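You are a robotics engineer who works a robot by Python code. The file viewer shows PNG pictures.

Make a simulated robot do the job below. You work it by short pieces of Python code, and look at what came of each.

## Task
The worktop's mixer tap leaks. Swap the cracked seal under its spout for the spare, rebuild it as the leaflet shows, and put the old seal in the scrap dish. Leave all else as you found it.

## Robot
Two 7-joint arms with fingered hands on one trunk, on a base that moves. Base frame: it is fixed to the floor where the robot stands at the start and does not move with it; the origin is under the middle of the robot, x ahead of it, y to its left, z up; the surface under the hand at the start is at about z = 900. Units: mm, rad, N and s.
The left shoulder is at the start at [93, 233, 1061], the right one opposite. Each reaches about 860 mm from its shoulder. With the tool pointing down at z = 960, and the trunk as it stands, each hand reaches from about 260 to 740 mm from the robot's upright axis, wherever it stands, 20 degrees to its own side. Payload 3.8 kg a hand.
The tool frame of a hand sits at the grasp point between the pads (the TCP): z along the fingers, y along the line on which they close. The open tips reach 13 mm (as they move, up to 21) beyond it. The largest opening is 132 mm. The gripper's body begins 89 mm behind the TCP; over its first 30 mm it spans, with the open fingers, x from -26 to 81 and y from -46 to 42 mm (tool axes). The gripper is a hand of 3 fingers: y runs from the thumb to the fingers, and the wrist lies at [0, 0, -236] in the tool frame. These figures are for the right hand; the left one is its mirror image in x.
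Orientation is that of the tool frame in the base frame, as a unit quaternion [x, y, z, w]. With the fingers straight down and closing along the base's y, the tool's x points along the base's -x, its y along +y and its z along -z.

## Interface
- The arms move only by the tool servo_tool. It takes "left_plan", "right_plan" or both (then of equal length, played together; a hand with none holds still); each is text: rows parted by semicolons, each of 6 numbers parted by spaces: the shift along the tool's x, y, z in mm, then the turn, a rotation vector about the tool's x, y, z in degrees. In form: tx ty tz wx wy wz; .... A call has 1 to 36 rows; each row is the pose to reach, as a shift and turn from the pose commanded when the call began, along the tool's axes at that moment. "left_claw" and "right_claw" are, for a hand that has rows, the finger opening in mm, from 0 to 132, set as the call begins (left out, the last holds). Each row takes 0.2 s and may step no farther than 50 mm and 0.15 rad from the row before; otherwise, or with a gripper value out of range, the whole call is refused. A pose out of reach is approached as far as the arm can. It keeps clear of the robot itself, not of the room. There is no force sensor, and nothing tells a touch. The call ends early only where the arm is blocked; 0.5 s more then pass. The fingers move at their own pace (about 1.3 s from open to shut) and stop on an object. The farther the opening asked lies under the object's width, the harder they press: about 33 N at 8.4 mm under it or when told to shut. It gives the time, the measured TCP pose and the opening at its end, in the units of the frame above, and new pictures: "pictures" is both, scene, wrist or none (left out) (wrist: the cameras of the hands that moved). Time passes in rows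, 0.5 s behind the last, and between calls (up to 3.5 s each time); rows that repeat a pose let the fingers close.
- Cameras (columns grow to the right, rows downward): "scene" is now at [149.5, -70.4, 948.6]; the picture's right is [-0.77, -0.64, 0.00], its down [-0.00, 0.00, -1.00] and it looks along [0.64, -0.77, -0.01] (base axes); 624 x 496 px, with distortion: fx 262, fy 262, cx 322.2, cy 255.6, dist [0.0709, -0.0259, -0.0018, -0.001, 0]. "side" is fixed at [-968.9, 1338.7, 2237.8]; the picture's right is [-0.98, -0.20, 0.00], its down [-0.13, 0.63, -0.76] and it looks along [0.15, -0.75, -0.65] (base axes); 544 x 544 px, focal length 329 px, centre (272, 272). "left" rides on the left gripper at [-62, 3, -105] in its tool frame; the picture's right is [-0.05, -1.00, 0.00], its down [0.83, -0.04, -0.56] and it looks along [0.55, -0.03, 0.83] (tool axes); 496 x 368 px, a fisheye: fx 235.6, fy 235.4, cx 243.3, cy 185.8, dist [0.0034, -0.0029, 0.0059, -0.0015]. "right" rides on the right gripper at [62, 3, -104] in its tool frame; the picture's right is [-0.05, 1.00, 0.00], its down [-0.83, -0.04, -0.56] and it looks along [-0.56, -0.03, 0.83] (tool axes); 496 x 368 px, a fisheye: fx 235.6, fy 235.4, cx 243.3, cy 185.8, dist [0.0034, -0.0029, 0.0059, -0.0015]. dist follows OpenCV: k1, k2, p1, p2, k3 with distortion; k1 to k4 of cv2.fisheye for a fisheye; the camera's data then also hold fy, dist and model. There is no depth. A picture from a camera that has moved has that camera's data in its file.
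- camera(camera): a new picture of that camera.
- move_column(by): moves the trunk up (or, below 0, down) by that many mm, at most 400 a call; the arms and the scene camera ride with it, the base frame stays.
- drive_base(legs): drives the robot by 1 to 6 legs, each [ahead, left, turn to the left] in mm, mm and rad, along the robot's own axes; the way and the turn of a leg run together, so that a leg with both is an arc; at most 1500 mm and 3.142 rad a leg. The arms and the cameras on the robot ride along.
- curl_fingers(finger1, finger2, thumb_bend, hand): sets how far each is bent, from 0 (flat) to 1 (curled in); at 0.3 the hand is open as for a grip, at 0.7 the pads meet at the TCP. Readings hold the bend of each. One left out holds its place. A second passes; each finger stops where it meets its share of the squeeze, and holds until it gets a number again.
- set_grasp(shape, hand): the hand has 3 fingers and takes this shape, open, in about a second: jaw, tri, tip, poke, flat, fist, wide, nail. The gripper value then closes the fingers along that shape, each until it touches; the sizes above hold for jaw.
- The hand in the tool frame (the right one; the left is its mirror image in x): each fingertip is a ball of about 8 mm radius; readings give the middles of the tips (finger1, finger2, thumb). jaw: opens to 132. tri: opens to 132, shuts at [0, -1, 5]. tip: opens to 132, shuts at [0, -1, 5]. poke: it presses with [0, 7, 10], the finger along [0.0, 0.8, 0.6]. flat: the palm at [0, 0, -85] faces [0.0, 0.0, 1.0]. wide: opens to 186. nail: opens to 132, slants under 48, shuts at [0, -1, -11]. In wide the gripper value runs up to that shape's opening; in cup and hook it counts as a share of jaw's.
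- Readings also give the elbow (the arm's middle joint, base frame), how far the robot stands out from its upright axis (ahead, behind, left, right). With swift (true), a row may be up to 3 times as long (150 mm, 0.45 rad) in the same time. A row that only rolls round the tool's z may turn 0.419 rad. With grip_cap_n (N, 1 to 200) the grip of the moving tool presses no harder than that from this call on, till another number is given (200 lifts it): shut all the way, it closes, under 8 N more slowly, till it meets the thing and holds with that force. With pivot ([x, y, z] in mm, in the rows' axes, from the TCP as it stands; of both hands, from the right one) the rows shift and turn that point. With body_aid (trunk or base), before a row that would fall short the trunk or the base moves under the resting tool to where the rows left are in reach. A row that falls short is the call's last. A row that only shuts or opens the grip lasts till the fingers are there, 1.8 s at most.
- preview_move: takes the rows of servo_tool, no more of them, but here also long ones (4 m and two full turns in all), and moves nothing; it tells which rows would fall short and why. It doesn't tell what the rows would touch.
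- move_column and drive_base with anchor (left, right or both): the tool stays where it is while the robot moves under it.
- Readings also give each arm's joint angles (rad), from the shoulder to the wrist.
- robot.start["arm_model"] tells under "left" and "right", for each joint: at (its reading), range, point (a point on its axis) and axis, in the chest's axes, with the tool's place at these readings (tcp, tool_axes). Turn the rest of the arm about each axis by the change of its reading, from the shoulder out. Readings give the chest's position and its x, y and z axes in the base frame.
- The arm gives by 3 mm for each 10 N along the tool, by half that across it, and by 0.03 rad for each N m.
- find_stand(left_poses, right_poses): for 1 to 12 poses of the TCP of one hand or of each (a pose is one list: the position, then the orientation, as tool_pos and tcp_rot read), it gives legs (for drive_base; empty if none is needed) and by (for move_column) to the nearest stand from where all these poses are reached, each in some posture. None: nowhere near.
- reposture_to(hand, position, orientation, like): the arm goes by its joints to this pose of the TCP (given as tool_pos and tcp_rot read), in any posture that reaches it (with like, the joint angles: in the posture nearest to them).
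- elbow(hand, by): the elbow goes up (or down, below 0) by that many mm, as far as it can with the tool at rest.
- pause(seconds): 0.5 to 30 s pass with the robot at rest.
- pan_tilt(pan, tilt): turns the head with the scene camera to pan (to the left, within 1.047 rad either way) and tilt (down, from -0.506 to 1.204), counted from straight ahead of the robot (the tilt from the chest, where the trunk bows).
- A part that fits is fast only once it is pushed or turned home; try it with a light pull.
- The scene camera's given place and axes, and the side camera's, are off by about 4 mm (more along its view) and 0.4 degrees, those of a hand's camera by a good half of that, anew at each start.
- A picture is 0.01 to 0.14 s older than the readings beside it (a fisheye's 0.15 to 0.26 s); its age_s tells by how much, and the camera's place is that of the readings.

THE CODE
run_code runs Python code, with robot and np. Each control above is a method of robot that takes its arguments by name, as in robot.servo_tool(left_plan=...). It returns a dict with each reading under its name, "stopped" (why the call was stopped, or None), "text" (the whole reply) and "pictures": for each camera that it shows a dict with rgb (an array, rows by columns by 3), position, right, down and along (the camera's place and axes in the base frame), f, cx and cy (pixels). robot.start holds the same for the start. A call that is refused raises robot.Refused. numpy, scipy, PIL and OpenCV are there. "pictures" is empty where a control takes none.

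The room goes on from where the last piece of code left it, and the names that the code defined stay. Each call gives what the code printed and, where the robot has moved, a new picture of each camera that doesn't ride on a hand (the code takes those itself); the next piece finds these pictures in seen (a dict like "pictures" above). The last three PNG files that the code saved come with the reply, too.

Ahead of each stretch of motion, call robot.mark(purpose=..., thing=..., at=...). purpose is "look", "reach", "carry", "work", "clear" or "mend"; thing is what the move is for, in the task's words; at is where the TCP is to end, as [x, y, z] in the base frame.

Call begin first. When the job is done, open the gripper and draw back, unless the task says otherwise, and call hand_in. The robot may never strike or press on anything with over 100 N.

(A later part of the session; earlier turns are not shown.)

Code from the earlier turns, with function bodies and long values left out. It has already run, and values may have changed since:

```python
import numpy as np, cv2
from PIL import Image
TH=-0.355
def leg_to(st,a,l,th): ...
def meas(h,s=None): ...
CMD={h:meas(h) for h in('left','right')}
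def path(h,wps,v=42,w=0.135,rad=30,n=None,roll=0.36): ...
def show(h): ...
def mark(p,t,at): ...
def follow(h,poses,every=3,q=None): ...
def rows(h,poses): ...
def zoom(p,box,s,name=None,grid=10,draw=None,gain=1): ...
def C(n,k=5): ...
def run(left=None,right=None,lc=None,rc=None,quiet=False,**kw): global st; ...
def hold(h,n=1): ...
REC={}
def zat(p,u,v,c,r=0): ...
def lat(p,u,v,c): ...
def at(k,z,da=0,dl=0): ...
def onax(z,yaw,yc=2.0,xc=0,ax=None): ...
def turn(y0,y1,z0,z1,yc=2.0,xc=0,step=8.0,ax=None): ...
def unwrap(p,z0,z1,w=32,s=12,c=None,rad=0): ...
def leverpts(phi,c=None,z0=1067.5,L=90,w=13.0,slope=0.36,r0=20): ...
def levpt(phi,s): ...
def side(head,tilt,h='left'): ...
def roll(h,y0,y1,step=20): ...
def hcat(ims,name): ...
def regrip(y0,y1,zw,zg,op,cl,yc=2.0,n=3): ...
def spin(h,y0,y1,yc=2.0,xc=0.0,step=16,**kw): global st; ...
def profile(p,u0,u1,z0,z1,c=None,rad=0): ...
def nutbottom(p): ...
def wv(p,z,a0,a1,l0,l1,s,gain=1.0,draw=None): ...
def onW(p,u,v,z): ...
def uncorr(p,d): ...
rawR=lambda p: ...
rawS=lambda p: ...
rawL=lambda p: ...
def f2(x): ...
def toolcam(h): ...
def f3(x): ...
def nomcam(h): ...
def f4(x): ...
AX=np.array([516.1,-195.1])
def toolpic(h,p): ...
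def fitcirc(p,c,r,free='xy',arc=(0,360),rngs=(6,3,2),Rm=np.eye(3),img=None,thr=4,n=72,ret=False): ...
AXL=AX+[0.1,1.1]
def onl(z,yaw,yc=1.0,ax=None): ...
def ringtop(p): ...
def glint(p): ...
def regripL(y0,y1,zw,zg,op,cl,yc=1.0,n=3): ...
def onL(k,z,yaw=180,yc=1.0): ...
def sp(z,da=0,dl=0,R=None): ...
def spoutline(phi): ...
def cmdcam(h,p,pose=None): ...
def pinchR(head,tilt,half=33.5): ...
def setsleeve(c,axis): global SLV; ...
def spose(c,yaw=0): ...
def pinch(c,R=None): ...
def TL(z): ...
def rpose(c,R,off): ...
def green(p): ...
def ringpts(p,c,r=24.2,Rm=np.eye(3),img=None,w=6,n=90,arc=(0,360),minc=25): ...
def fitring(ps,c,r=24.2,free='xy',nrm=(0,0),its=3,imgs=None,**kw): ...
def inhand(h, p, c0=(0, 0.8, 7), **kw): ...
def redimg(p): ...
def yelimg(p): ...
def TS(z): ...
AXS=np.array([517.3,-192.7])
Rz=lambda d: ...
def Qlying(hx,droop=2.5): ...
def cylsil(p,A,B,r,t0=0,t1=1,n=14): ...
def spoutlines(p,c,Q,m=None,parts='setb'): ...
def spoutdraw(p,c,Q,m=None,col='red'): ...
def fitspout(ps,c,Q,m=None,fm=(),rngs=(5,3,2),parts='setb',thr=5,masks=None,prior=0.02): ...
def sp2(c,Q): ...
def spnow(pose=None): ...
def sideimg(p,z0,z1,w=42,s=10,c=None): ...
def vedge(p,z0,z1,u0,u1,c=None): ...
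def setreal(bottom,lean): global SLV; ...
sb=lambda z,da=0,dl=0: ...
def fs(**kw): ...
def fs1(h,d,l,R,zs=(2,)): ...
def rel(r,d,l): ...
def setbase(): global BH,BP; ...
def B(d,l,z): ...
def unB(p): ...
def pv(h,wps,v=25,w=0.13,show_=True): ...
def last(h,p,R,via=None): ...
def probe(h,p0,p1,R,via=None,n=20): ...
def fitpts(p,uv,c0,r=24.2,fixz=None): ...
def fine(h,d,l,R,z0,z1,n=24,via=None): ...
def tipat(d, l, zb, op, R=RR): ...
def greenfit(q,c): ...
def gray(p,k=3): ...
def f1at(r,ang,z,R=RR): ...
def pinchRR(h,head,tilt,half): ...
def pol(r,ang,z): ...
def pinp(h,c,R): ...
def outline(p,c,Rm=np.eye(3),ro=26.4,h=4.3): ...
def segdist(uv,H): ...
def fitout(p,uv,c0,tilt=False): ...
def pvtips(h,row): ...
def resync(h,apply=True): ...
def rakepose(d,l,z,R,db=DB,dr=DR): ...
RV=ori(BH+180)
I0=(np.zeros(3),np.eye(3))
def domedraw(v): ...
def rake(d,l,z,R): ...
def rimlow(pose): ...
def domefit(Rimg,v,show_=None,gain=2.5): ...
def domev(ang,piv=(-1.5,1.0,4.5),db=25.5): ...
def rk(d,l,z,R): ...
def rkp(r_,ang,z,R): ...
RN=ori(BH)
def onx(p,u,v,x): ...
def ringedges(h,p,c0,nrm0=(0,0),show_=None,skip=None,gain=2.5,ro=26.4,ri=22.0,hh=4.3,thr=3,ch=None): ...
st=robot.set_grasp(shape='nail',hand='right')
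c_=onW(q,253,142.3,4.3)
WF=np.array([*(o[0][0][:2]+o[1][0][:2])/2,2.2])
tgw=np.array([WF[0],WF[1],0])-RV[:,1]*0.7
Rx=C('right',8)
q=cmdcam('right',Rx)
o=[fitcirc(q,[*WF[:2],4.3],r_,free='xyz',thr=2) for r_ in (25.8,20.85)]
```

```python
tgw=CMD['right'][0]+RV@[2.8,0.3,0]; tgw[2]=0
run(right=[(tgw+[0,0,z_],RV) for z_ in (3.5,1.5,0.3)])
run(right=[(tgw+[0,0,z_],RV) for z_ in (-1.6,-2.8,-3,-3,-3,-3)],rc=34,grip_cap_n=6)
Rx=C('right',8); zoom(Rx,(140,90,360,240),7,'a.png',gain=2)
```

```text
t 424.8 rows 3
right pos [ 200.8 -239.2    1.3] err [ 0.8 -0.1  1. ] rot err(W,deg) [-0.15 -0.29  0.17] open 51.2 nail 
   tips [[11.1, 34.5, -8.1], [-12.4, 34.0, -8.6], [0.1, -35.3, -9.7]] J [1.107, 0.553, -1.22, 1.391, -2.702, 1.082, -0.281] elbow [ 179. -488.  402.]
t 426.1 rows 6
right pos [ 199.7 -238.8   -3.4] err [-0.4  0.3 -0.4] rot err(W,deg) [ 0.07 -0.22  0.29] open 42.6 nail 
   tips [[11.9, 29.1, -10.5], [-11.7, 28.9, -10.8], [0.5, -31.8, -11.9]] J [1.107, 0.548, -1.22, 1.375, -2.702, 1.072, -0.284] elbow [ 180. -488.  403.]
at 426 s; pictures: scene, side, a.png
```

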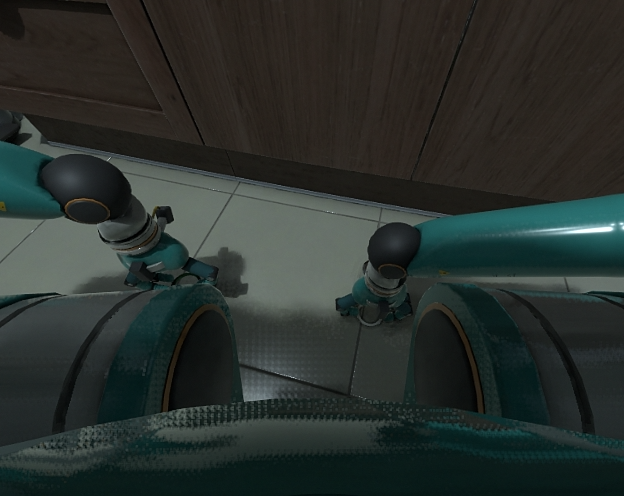

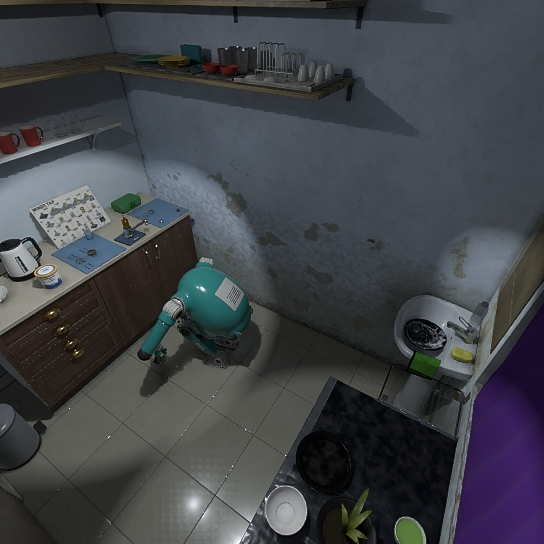

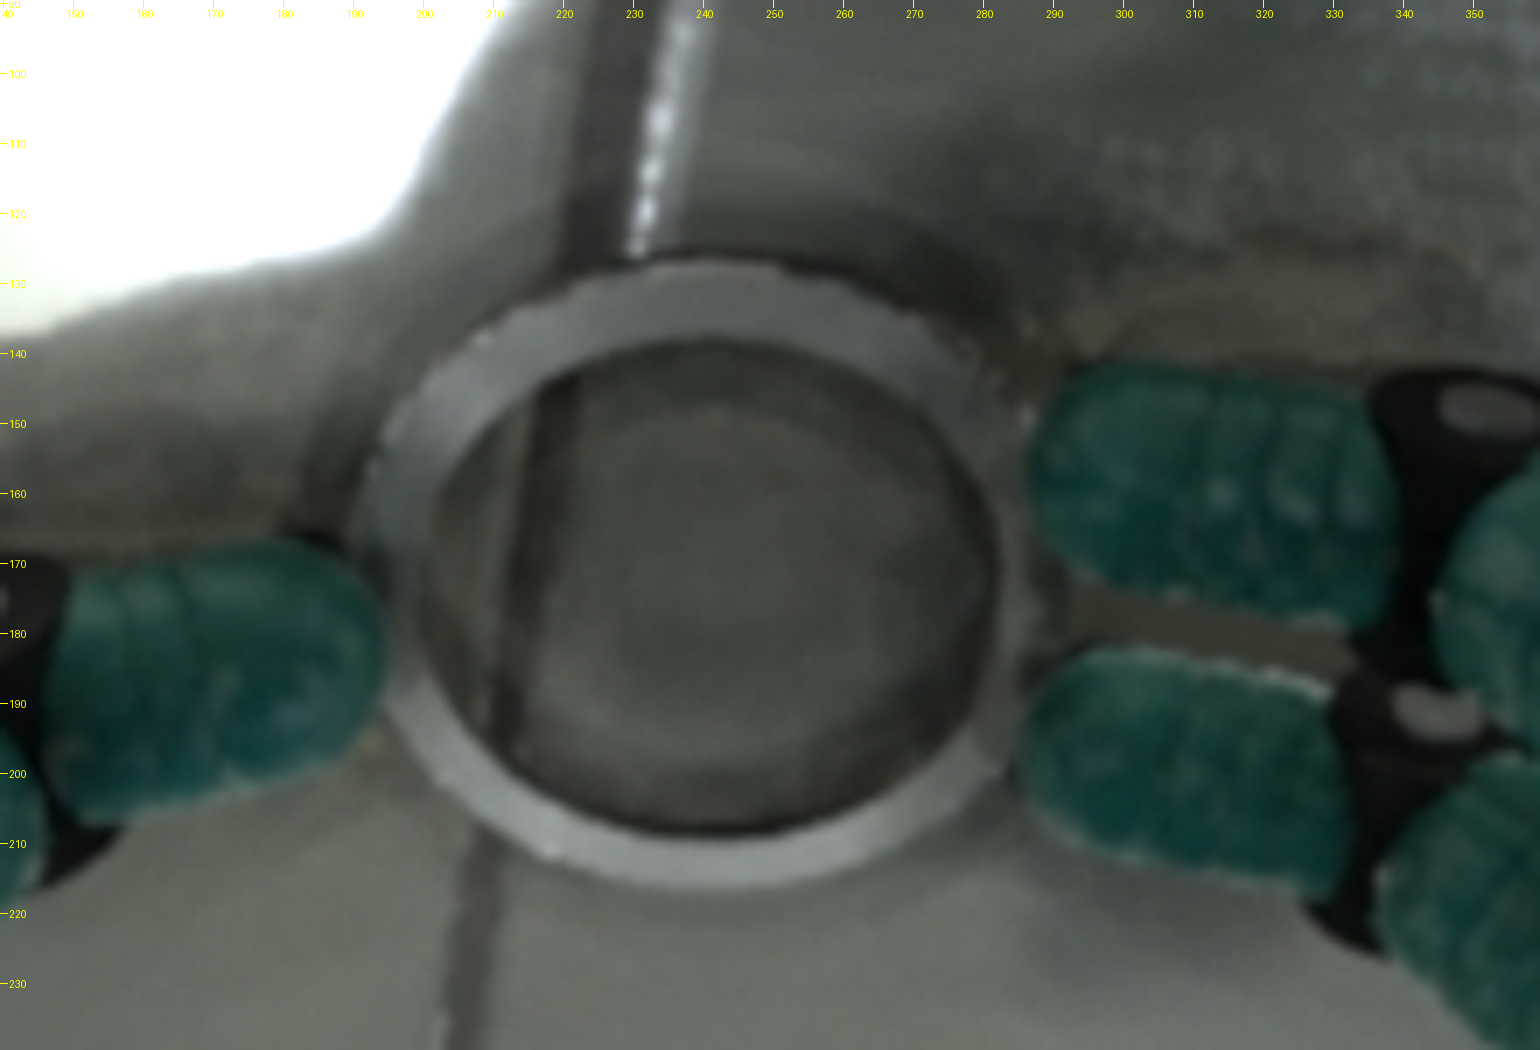

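```python
run(right=[(tgw+[0,0,z_],RV) for z_ in (1,8,16,24,32,40,44)])
Rx=C('right',8); Lx=C('left',8)
im=Image.new('RGB',(1960,900)); im.paste(zoom(Rx,(170,110,310,230),7,gain=2),(0,0)); im.paste(zoom(Lx,(170,110,310,230),7,gain=2),(980,0)); im.save('a.png')
print(st['left_opening'],ringedges('left',Lx,(-1,0.8,-1)))
qq=cmdcam('right',Rx,I0); print([fitcirc(qq,[0,0,-5],r_,free='xyz',thr=2) for r_ in (25.7,20.85)])
```

```text
t 427.8 rows 7
right pos [ 199.1 -239.2   44.2] err [-1.  -0.1  0.2] rot err(W,deg) [-0.04 -0.25  0.17] open 41.8 nail 
   tips [[12.8, 28.1, -11.3], [-11.7, 28.9, -10.8], [0.5, -31.8, -11.9]] J [1.108, 0.628, -1.203, 1.593, -2.693, 1.211, -0.237] elbow [ 193. -507.  411.]
42.8 (array([-0.87,  0.55, -0.2 ,  0.69,  1.69]), [40, 90], 0.28)
[(array([ 0.58, -0.51, -7.35]), 25.7, 60, 0.47), (array([-0.22, -0.35, -7.08]), 20.85, 64, 0.21)]
at 428 s; pictures: scene, side, a.png
```

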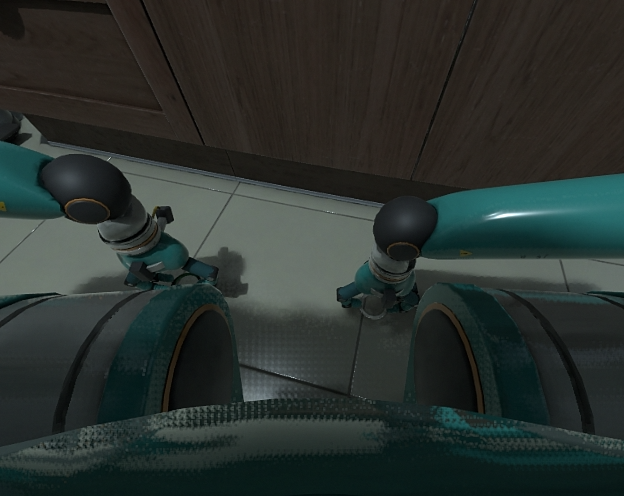

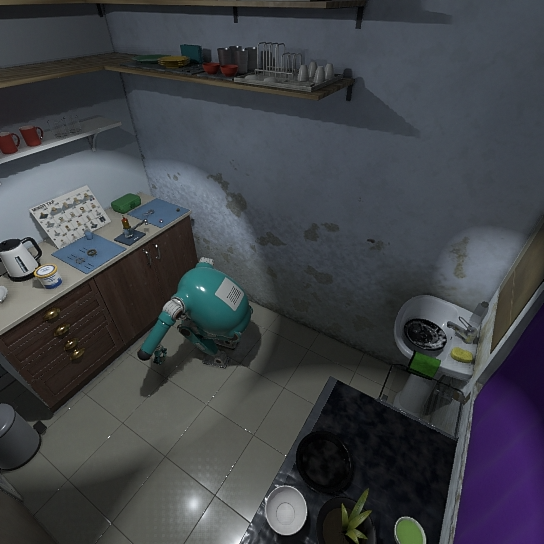

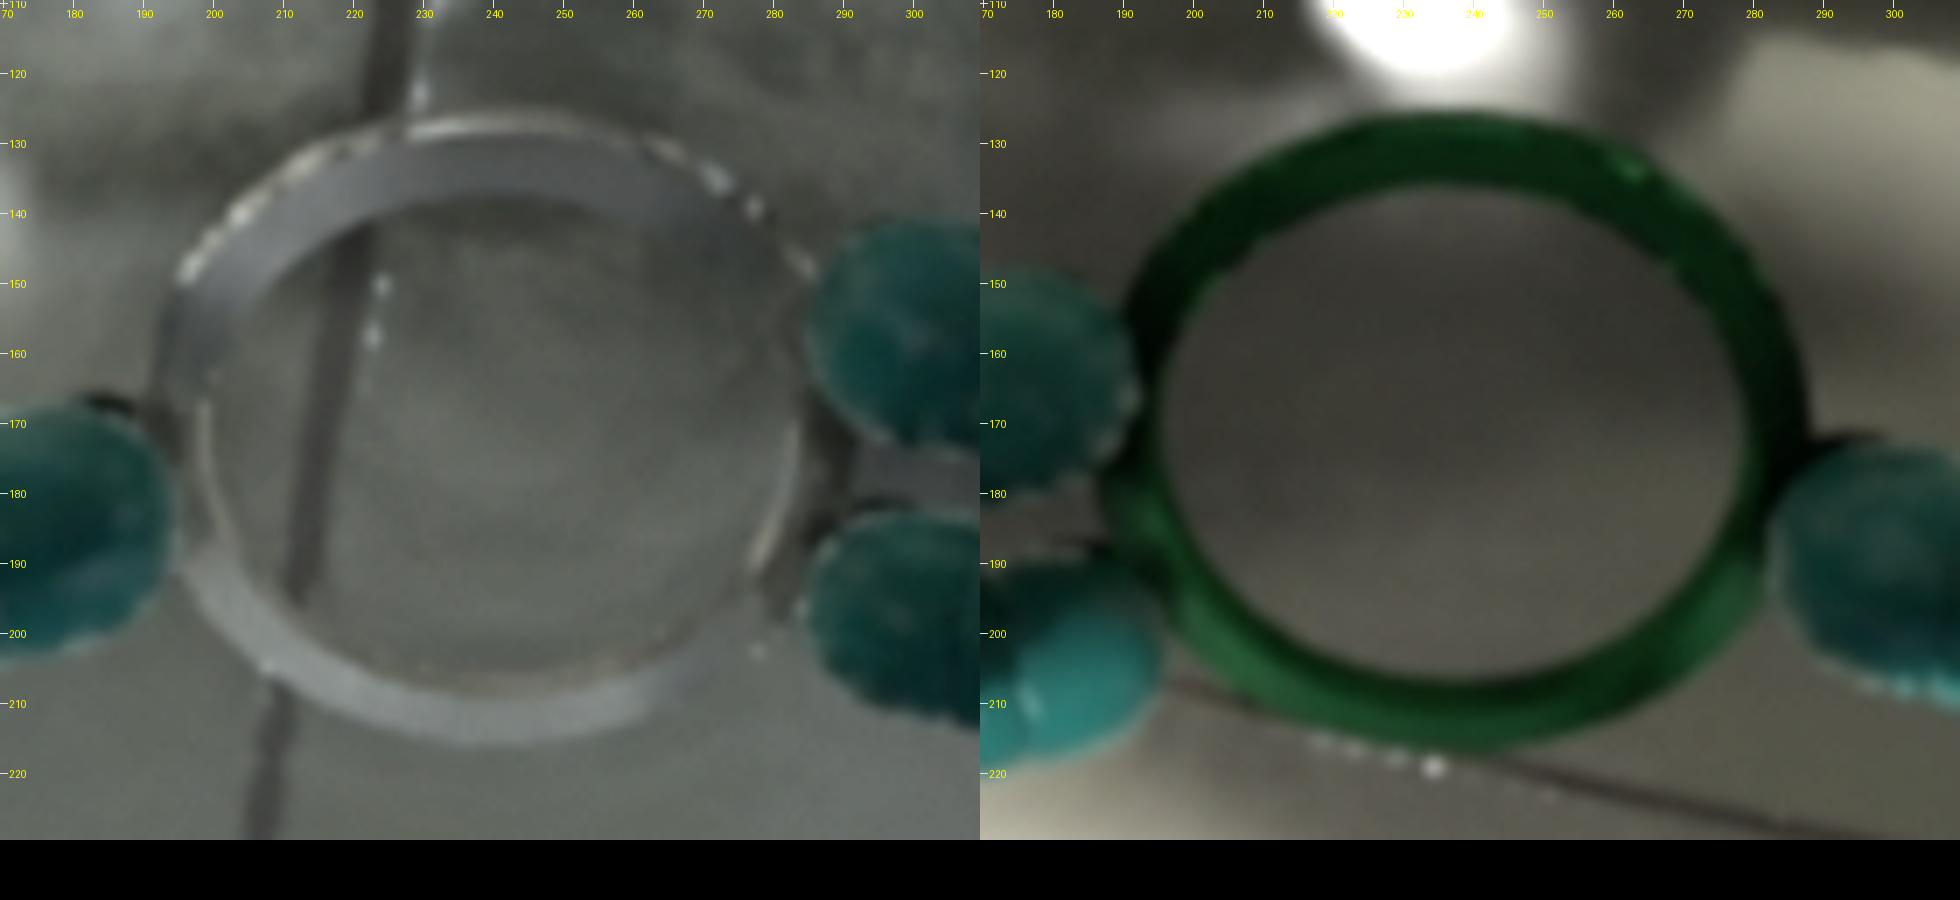

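```python
DF=np.array([276.6,-230.5,0]); offW=np.array([0,-0.4,-5.0])
rp=lambda z_:(DF+[0,0,z_]-RV@offW,RV)
P=path('right',[(CMD['right'][0]+[4,0,24],RV),rp(74),rp(61)],v=22,rad=14)+[rp(60)]
mark('mend','white ring',rp(52)[0])
run(right=P)
Rx=C('right',8); q=cmdcam('right',Rx); zoom(Rx,(170,100,310,230),8,'a.png',gain=2)
print(fitcirc(q,DF+[0,0,50],8.8,free='xy'),fitcirc(q,DF+[0,0,50],8.8,free='xyz'))
qq=cmdcam('right',Rx,I0); print([fitcirc(qq,[0,0,-7],r_,free='xyz',thr=2) for r_ in (25.7,20.85)])
```

```text
t 429.4 rows 7
right pos [ 277.1 -230.3   55.2] err [0.4 0.6 0.2] rot err(W,deg) [-0.07 -0.14  0.29] open 42.2 nail 
   tips [[12.8, 28.1, -11.3], [-11.7, 28.9, -10.8], [0.5, -31.8, -11.9]] J [1.229, 0.642, -1.141, 1.47, -2.532, 1.185, -0.386] elbow [ 226. -493.  428.]
(array([ 279.59, -231.  ,   50.  ]), 8.8, 65, 0.46) (array([ 277.21, -231.23,   45.27]), 8.8, 67, 0.15)
[(array([-0.91, -0.61, -5.98]), 25.7, 54, 0.11), (array([-0.64, -0.57, -6.26]), 20.85, 67, 0.19)]
at 429 s; pictures: scene, side, a.png
```

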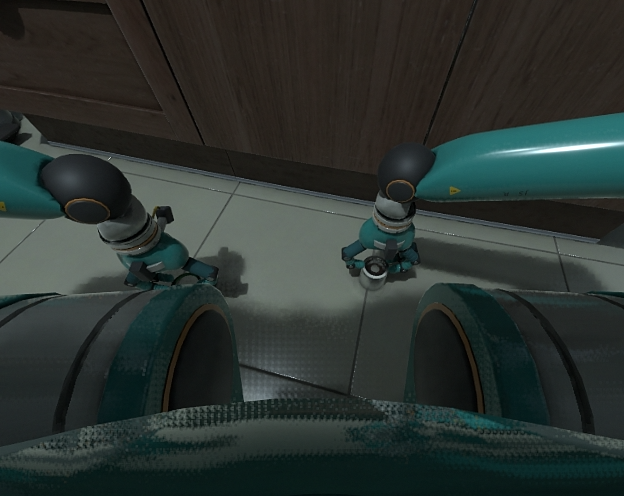

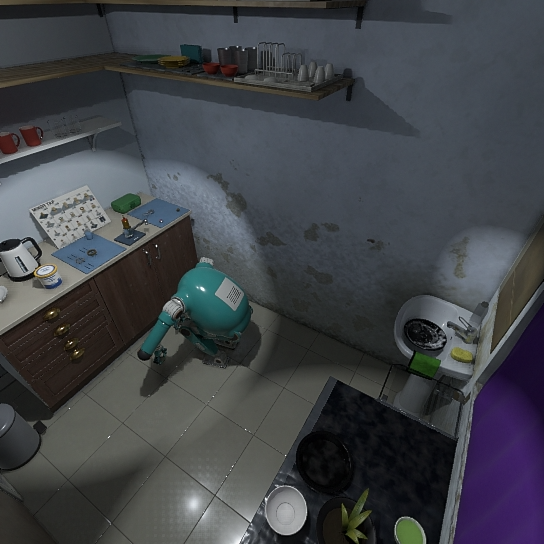

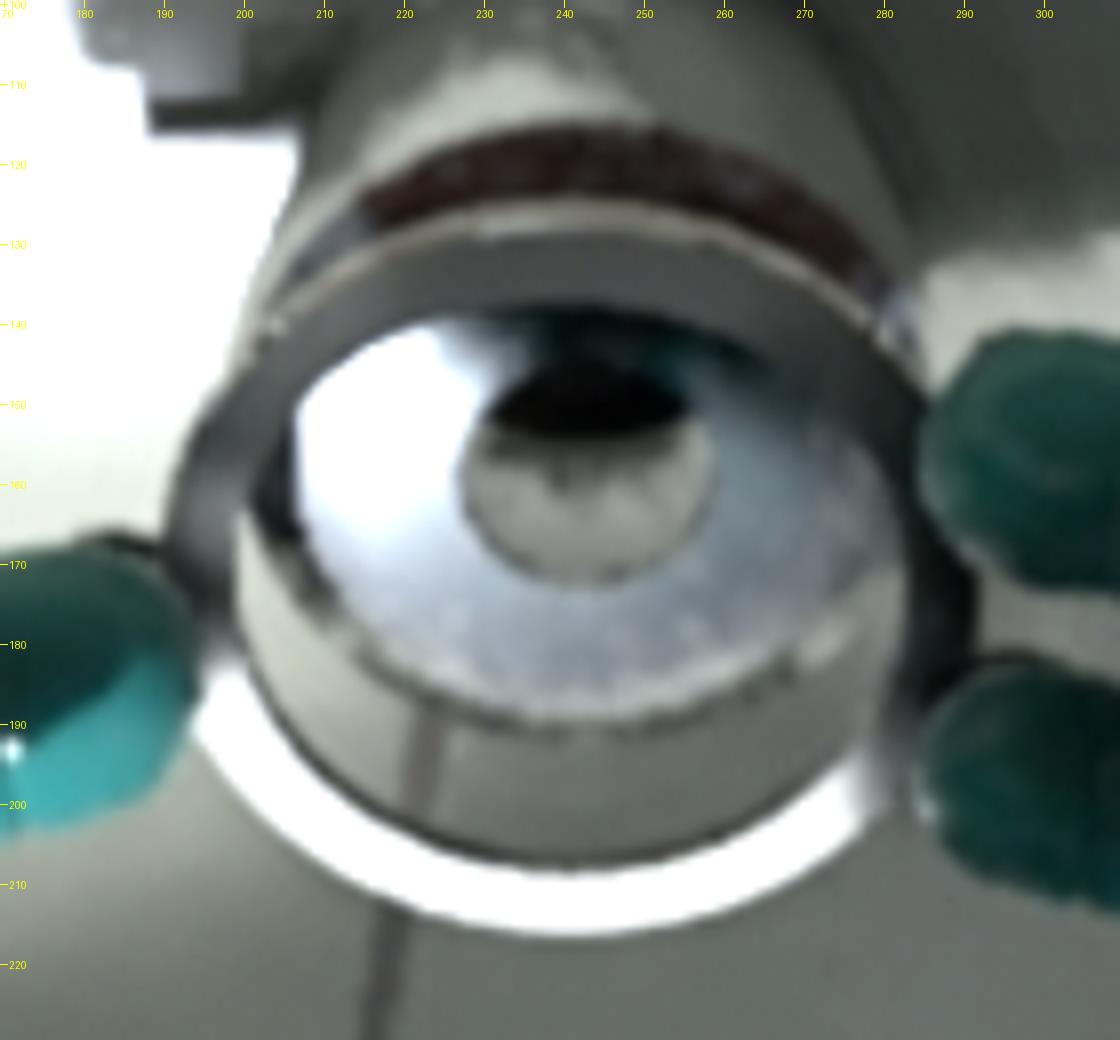

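```python
tD=np.array([278.2,-231.3,0])
run(right=[(tD+[0,0,z_],RV) for z_ in (52,49,47.4)],quiet=True)
run(right=[(tD+[0,0,z_],RV) for z_ in (47.4,47.4)],rc=62,grip_cap_n=200)
Rx=C('right',8); zoom(Rx,(170,100,310,230),8,'a.png',gain=2)
```

```text
t 431.8 rows 2
right pos [ 278.4 -232.3   47.1] err [ 0.2 -1.  -0.3] rot err(W,deg) [-0.04 -0.25  0.17] open 61.3 nail 
   tips [[12.1, 39.2, -1.3], [-12.1, 38.6, -1.7], [-0.2, -38.9, -3.1]] J [1.225, 0.632, -1.145, 1.438, -2.536, 1.162, -0.394] elbow [ 224. -488.  424.]
at 432 s; pictures: scene, side, a.png
```

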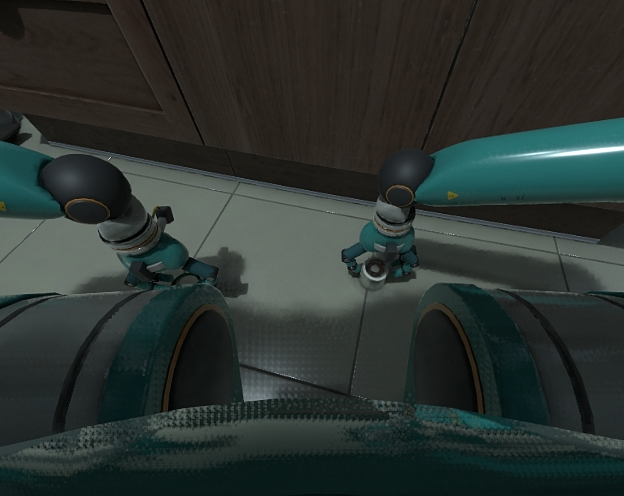

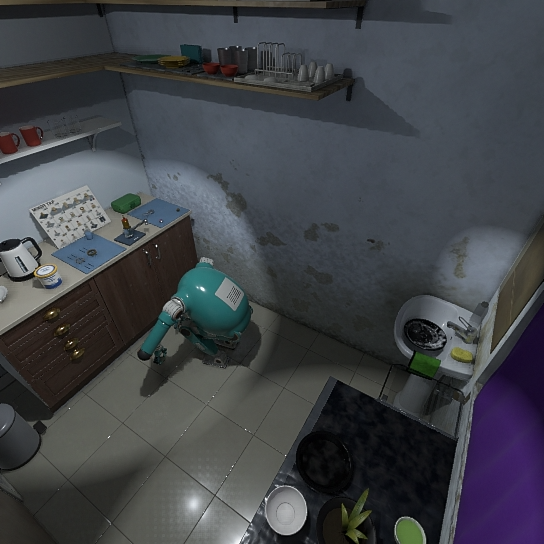

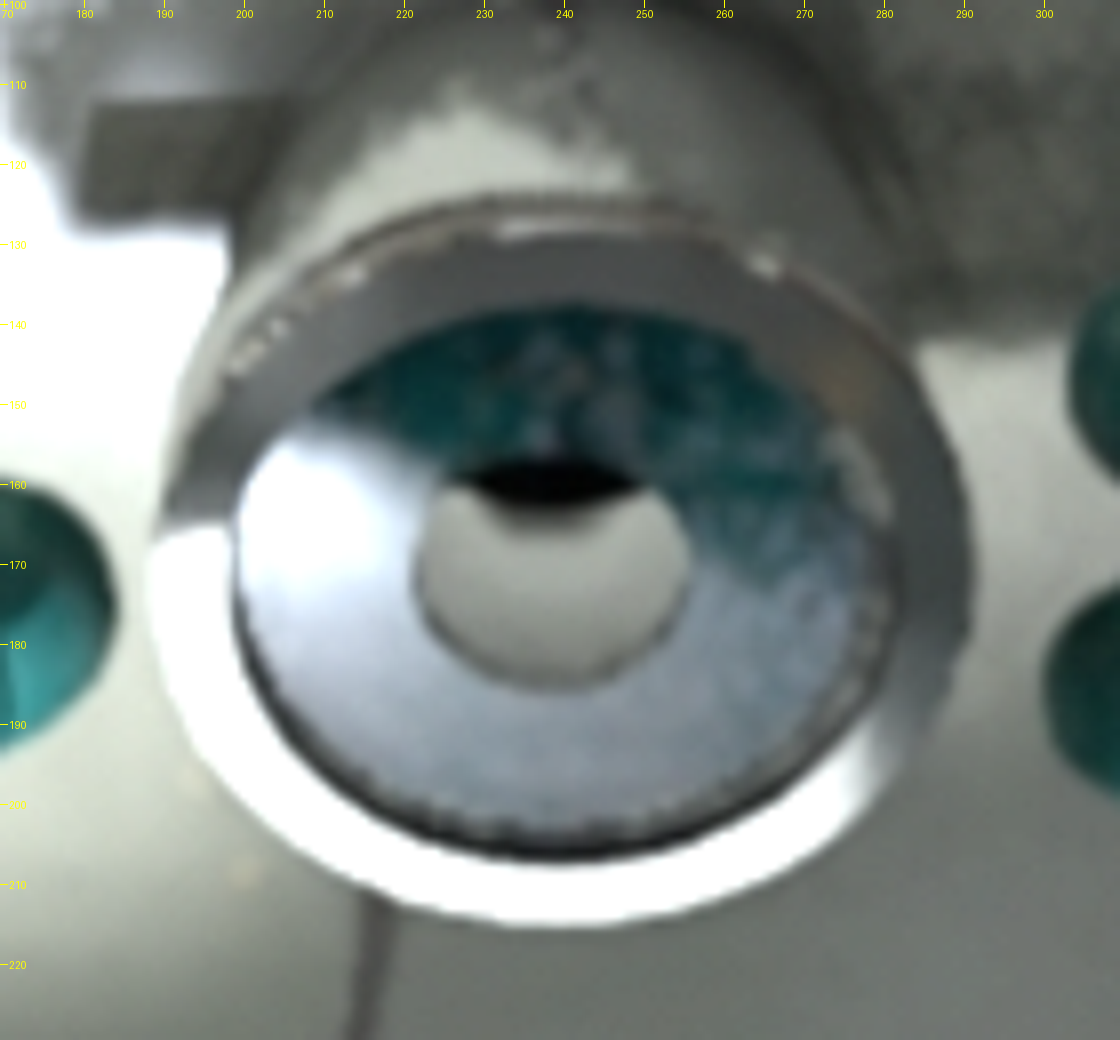

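```python
qq=cmdcam('right',Rx,I0); o=fitcirc(qq,[0,-1,-2.7],8.8,free='xy'); print(o,fitcirc(qq,[0,-1,-2.7],8.8,free='xyz'))
tD2=tD+RV@[o[0][0]*0.7,o[0][1]-0.3,0]; tD2[2]=0; print(tD2)
run(right=[(tD2+[0,0,z_],RV) for z_ in (42,32,23,18)],quiet=True)
run(right=hold('right',3),rc=41)
run(right=[(tD2+[0,0,z_],RV) for z_ in (21,30,44,58,66)])
Rx=C('right',8); zoom(Rx,(160,90,320,250),7,'a.png',gain=2); REC['dome_white']=dict(cmd=CMD['right'],R=Rx)
```

```text
(array([-0.02, -1.79, -2.7 ]), 8.8, 68, 0.19) (array([-0.09, -1.81, -2.57]), 8.8, 67, 0.18)
[ 277.657 -229.282    0.   ]
t 434.2 rows 3
right pos [ 279.3 -228.    17.2] err [ 1.6  1.2 -0.8] rot err(W,deg) [-0.04 -0.25  0.17] open 53.5 nail 
   tips [[11.7, 30.1, -5.7], [-12.8, 31.0, -5.8], [-0.1, -30.6, -7.9]] J [1.227, 0.567, -1.159, 1.29, -2.541, 1.079, -0.433] elbow [ 216. -473.  416.]
t 435.6 rows 5
right pos [ 278.5 -229.2   67.3] err [0.9 0.1 1.3] rot err(W,deg) [-0.04 -0.25  0.17] open 53.0 nail 
   tips [[11.7, 30.1, -5.7], [-12.8, 31.0, -5.8], [-0.1, -30.6, -7.9]] J [1.234, 0.66, -1.138, 1.515, -2.529, 1.215, -0.37] elbow [ 229. -498.  430.]
at 436 s; pictures: scene, side, a.png
```

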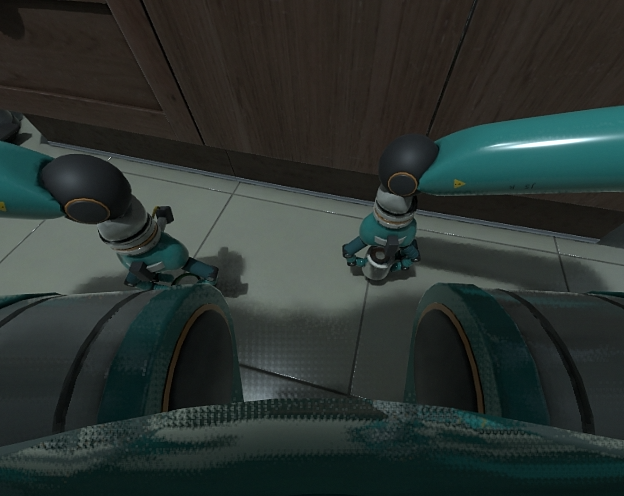

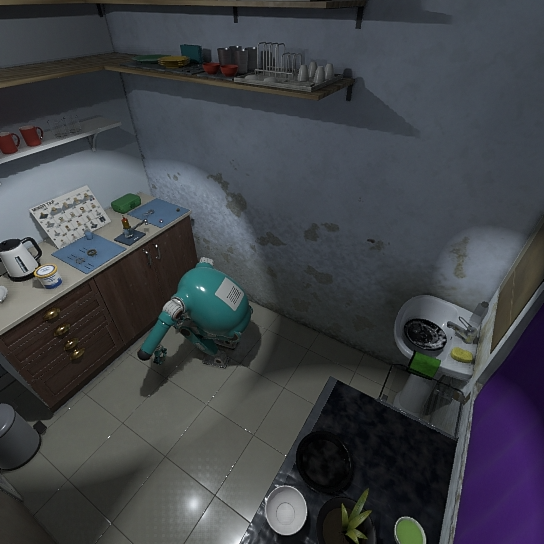

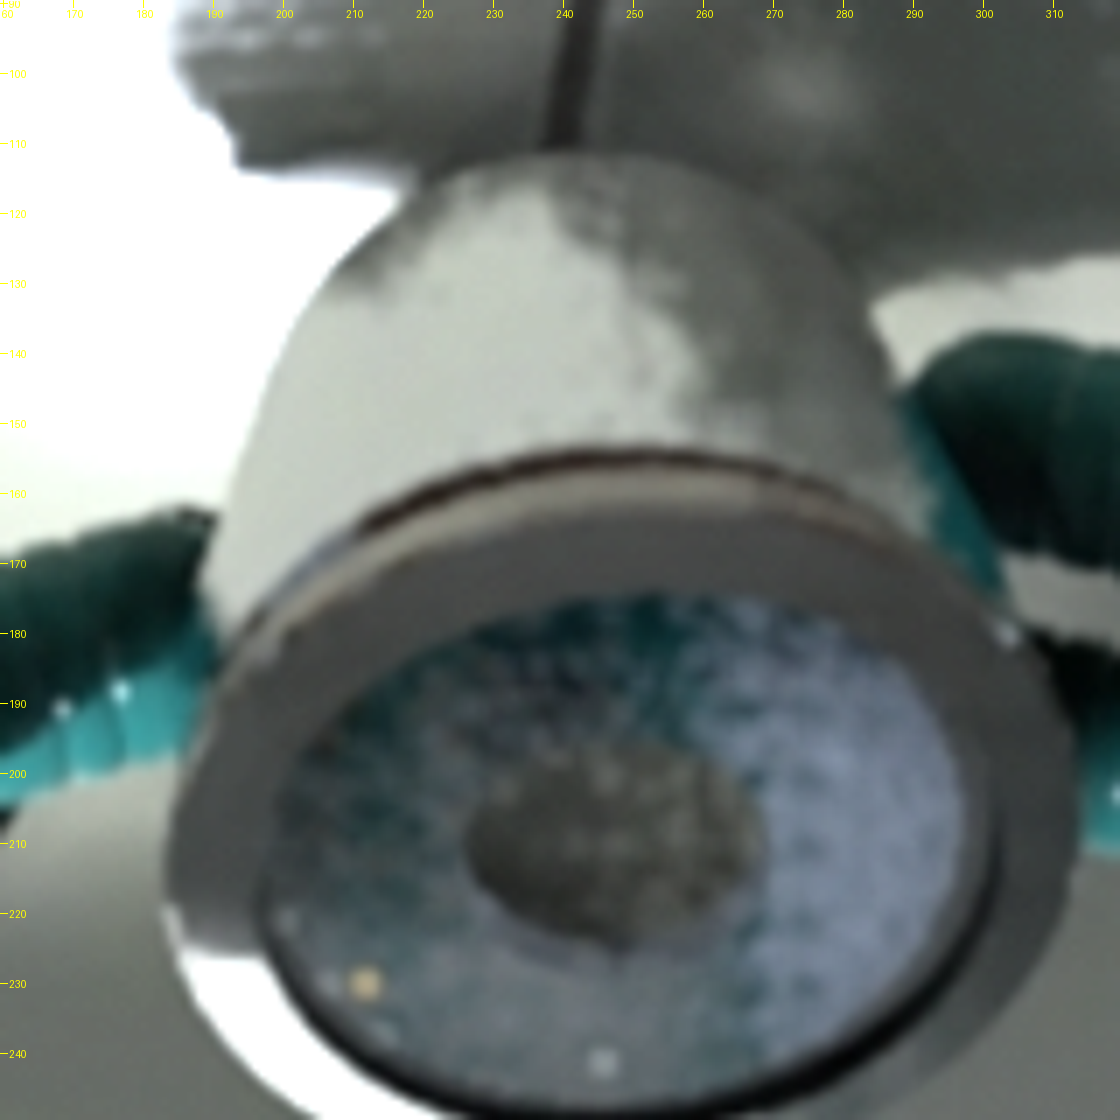

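```python
mark('mend','green ring and white ring',B(400,0,545))
st=robot.move_column(by=400); print(st['stopped'],st['trunk travel left (down, up)'])
st=robot.move_column(by=78); print(st['stopped'],st['trunk travel left (down, up)'])
for h in('left','right'): CMD[h]=meas(h); resync(h); show(h)
setbase()
Rx=C('right',6); Lx=C('left',6)
im=Image.new('RGB',(1960,1120)); im.paste(zoom(Rx,(175,100,315,260),7,gain=1.5),(0,0)); im.paste(zoom(Lx,(170,100,310,260),7,gain=1.5),(980,0)); im.save('a.png')
print(ringedges('left',Lx,(-1,0.8,-1)))
```

```text
None [-403.0, 78.0]
None [-481.0, 0.0]
left 14 resid 0.49 dp [2.9  1.82 2.46] drot [ 0.2  -0.33  0.23]
left pos [133.4  98.5 550.5] err [-2.9 -1.8 -2.5] rot err(W,deg) [-0.2   0.33 -0.23] open 43.0 nail 
   tips [[-10.9, 30.9, -11.0], [12.3, 29.3, -11.0], [-0.5, -30.5, -12.0]] J [0.733, 0.689, -1.297, 1.225, -2.145, 0.948, -0.775] elbow [-74. 200. 976.]
right 14 resid 0.64 dp [ 2.58 -0.24  2.84] drot [ 0.04 -0.23 -0.19]
right pos [ 275.4 -228.7  541.2] err [-2.6  0.2 -2.8] rot err(W,deg) [-0.04  0.23  0.19] open 52.8 nail 
   tips [[11.7, 30.1, -5.7], [-11.9, 30.4, -7.1], [0.2, -31.2, -7.4]] J [0.965, 0.25, -1.489, 0.735, -1.944, 0.904, -0.761] elbow [ 144. -418.  968.]
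(array([-1.14,  0.58, -0.8 ,  0.96,  2.66]), [42, 90], 0.28)
at 443 s; pictures: scene, side, a.png
```

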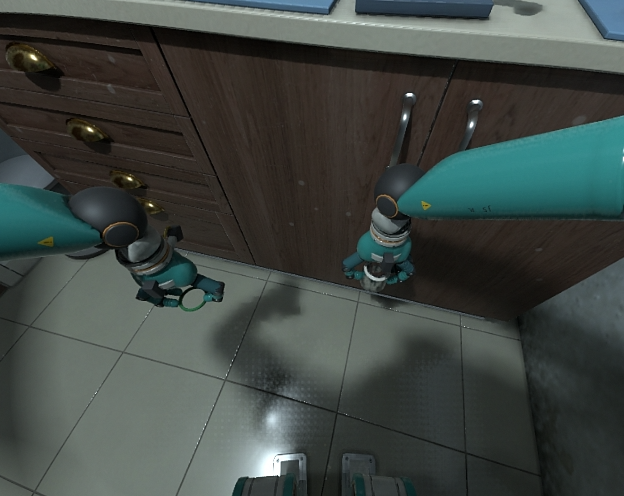

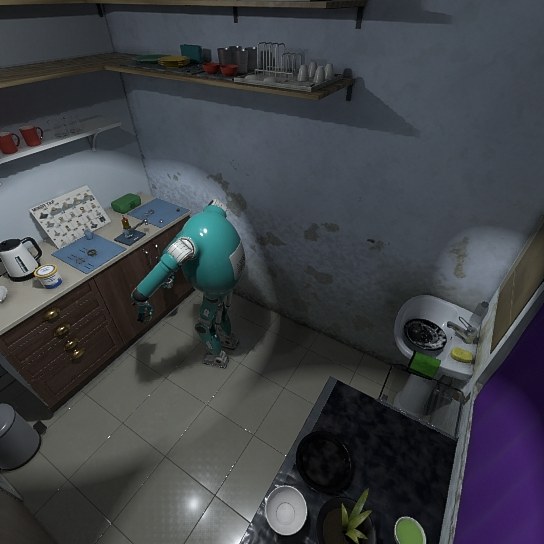

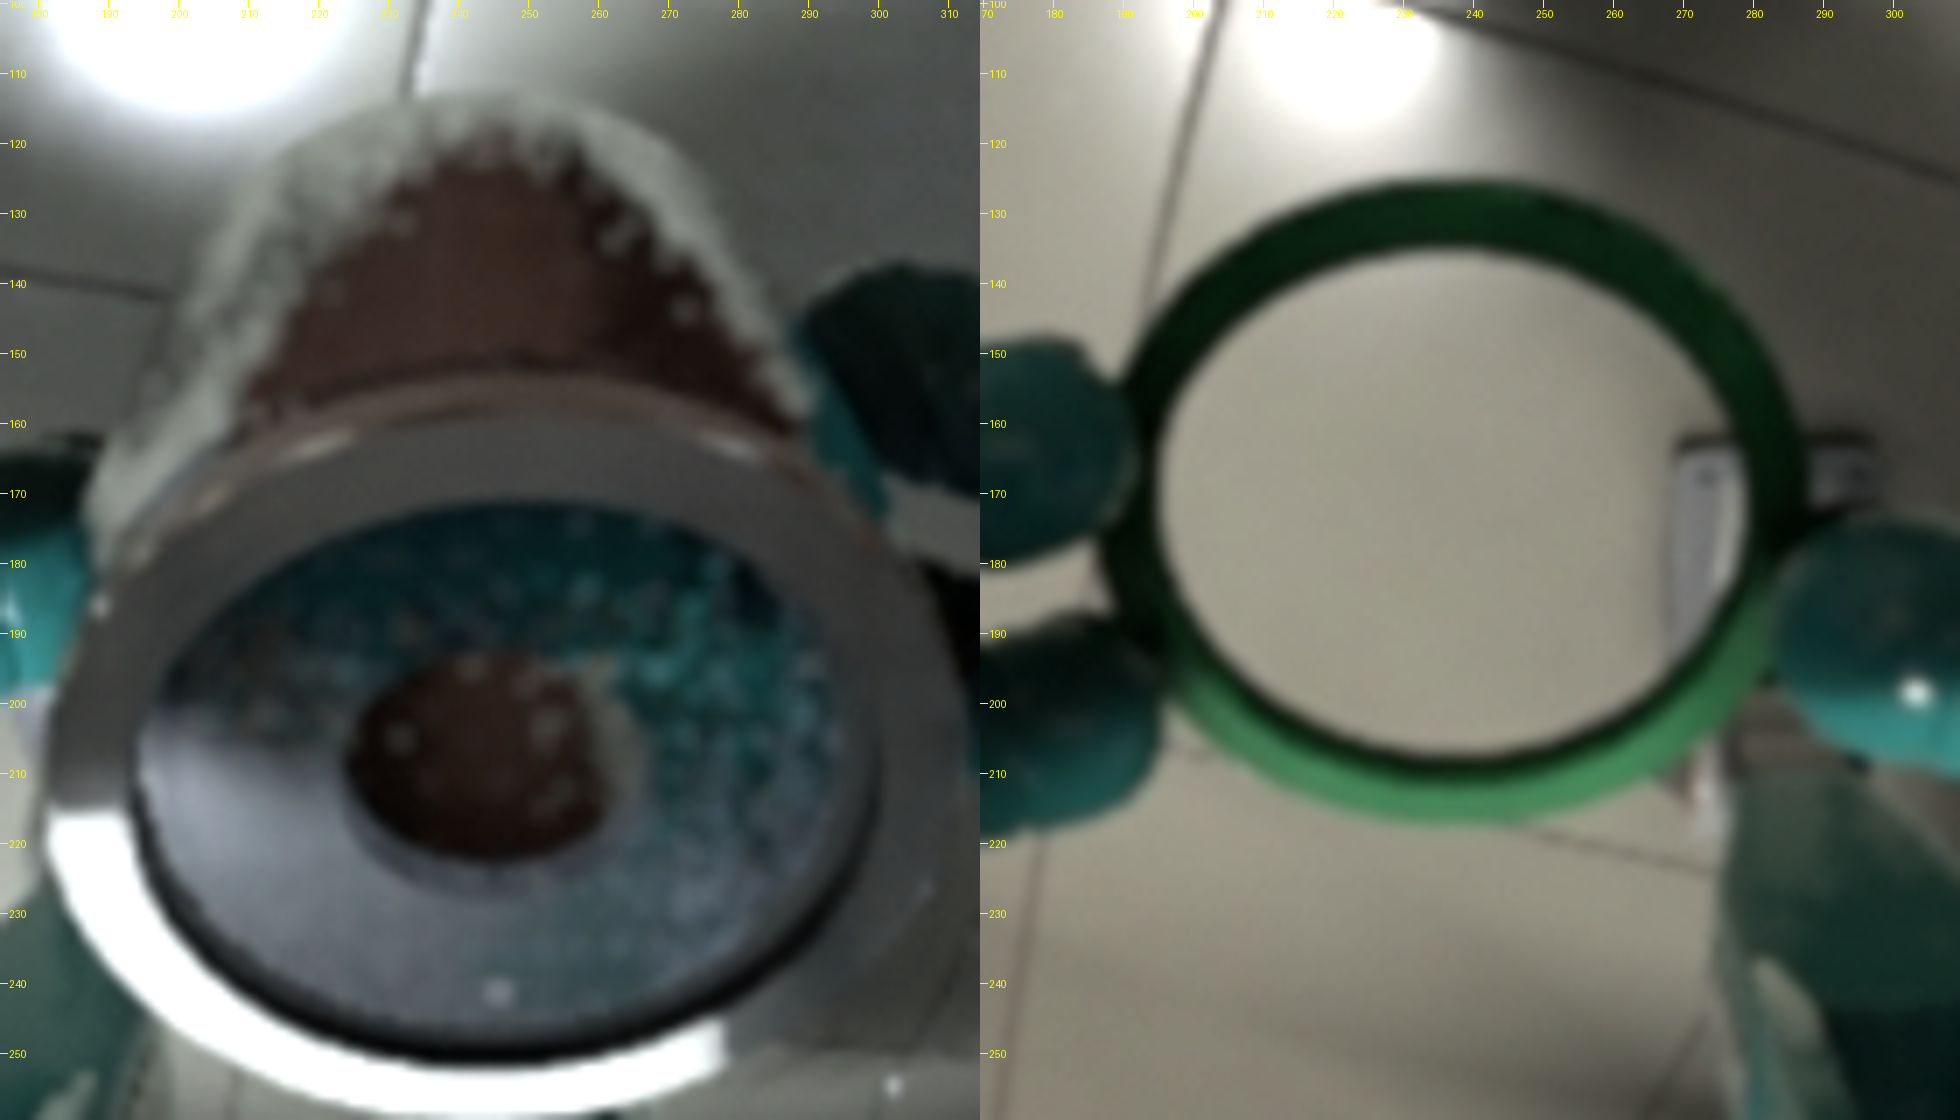

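```python
PL=path('left',[(B(385,230,850),RN),(B(400,150,1110),RN)],v=40,rad=80)
PR=path('right',[(B(400,-230,800),RV),(B(385,-310,1030),RV)],v=36,rad=80)
N_=max(len(PL),len(PR)); PL=path('left',[(B(385,230,850),RN),(B(400,150,1110),RN)],rad=80,n=N_); PR=path('right',[(B(400,-230,800),RV),(B(385,-310,1030),RV)],rad=80,n=N_)
print(robot.preview_move(left_plan=rows('left',PL),right_plan=rows('right',PR))['text'])
follow('left',PL,every=4);follow('right',PR,every=4)
print(leg_to(st,93,-130,TH))
print(REC['rnut_free']['cmd'][0],AXS,AXL,AX)
```

```text
every row is in reach
left fingertips at the last pose, as now bent (base frame): [[183.0, -25.0, 1121.0], [159.0, -24.0, 1121.0], [165.0, -85.0, 1121.0]]
right fingertips at the last pose, as now bent (base frame): [[117.0, -542.0, 1036.0], [93.0, -540.0, 1037.0], [111.0, -480.0, 1037.0]]
0 [ 0.75  0.73 -1.29  1.31 -2.15  0.99 -0.73] 0.0 [-78. 210. 984.]
4 [ 0.88  0.99 -1.2   1.8  -2.04  1.27 -0.55] 0.0 [ -82.  264. 1059.]
8 [ 1.08  1.11 -1.06  2.04 -1.78  1.52 -0.44] 0.0 [ -67.  281. 1131.]
12 [ 1.38  1.06 -0.93  2.02 -1.49  1.77 -0.33] 0.0 [ -21.  260. 1196.]
15 [ 1.59  0.99 -0.88  1.88 -1.34  1.91 -0.28] 0.0 [   8.  232. 1242.]
0 [ 0.98  0.33 -1.5   0.88 -1.97  0.94 -0.69] 0.0 [ 155. -436.  980.]
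4 [ 1.08  0.78 -1.46  1.56 -1.97  1.12 -0.47] 0.0 [ 193. -553. 1060.]
8 [ 1.19  1.12 -1.37  1.93 -1.8   1.26 -0.48] 0.0 [ 184. -631. 1148.]
12 [ 1.35  1.4  -1.24  2.07 -1.52  1.42 -0.6 ] 0.0 [ 149. -680. 1227.]
15 [ 1.46  1.52 -1.15  2.04 -1.35  1.56 -0.7 ] 0.0 [ 124. -697. 1262.]
[278.13980221007466, 74.67715903014718, -0.257]
[ 516.374 -193.015 1016.1  ] [ 517.3 -192.7] [ 516.2 -194. ] [ 516.1 -195.1]
at 443 s; pictures: scene, side
```

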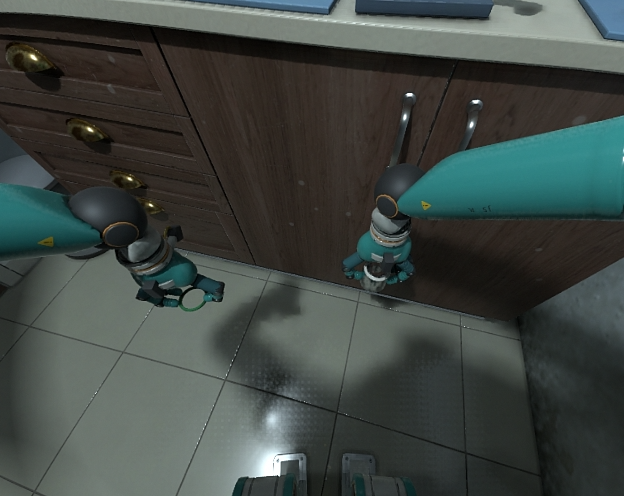

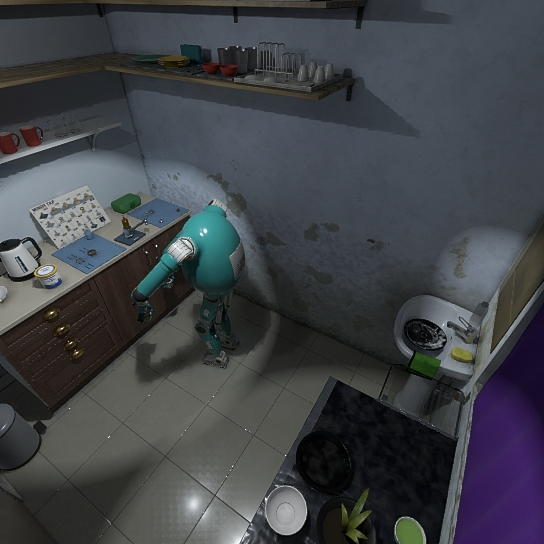

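```python
PL=path('left',[(B(385,230,850),RN),(B(400,150,1095),RN)],rad=80,n=N_)
mark('mend','green ring and white ring',[493,20,1095])
run(left=PL,right=PR)
st=robot.drive_base(legs=[leg_to(st,93,-130,TH)]); print(st['stopped'],st['robot x, y, heading']); setbase(); print(BP,BH)
st=robot.pan_tilt(pan=-0.3,tilt=0.3)
for h in('left','right'): CMD[h]=meas(h); resync(h); show(h)
Rx=C('right',6); Lx=C('left',6); Sx=C('scene',6)
im=Image.new('RGB',(1984,736)); im.paste(zoom(Lx,(0,0,496,368),2,grid=50),(0,0)); im.paste(zoom(Rx,(0,0,496,368),2,grid=50),(992,0)); im.save('b.png')
zoom(Sx,(0,0,624,496),2,'a.png',grid=50)
print(ringedges('left',Lx,(-1,0.8,-1)))
```

```text
t 446.3 rows 16
left pos [ 177.7    6.2 1095.1] err [ 1.5 -1.2  0.1] rot err(W,deg) [ 0.03 -0.11 -0.23] open 43.0 nail 
   tips [[-10.9, 30.9, -11.0], [12.3, 29.3, -11.0], [-0.4, -30.1, -11.9]] J [1.656, 1.045, -1.037, 1.902, -1.311, 1.78, -0.314] elbow [  -2.  237. 1263.]
right pos [ 277.6 -443.9 1029.5] err [-1.  -2.5 -0.5] rot err(W,deg) [-0.11 -0.03 -0.06] open 52.7 nail 
   tips [[11.7, 30.1, -5.7], [-11.9, 30.4, -7.1], [0.1, -30.9, -8.0]] J [1.463, 1.524, -1.155, 2.044, -1.349, 1.562, -0.705] elbow [ 129. -698. 1261.]
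None [44.1, -156.8, -0.357]
[  95.852 -131.694    0.   ] -0.11459155902616475
left 14 resid 0.52 dp [0.46 0.72 0.52] drot [-0.01  0.04 -0.01]
left pos [ 497.6   20.  1094.8] err [-0.5 -0.7 -0.5] rot err(W,deg) [ 0.01 -0.04  0.01] open 43.0 nail 
   tips [[-10.9, 30.9, -11.0], [12.3, 29.3, -11.0], [-0.4, -30.1, -11.9]] J [1.656, 1.045, -1.037, 1.902, -1.312, 1.778, -0.316] elbow [ 383.  290. 1260.]
right 14 resid 0.44 dp [-1.82  0.29 -0.57] drot [-0.15  0.08 -0.01]
right pos [ 483.2 -440.5 1031.8] err [ 1.8 -0.3  0.6] rot err(W,deg) [ 0.15 -0.08  0.01] open 52.7 nail 
   tips [[11.7, 30.1, -5.7], [-11.9, 30.4, -7.1], [0.1, -30.9, -8.0]] J [1.464, 1.522, -1.155, 2.044, -1.349, 1.562, -0.703] elbow [ 266. -648. 1263.]
(array([-1.01,  0.65,  0.24,  1.1 ,  2.84]), [42, 82], 0.33)
at 450 s; pictures: scene, side, b.png, a.png
```

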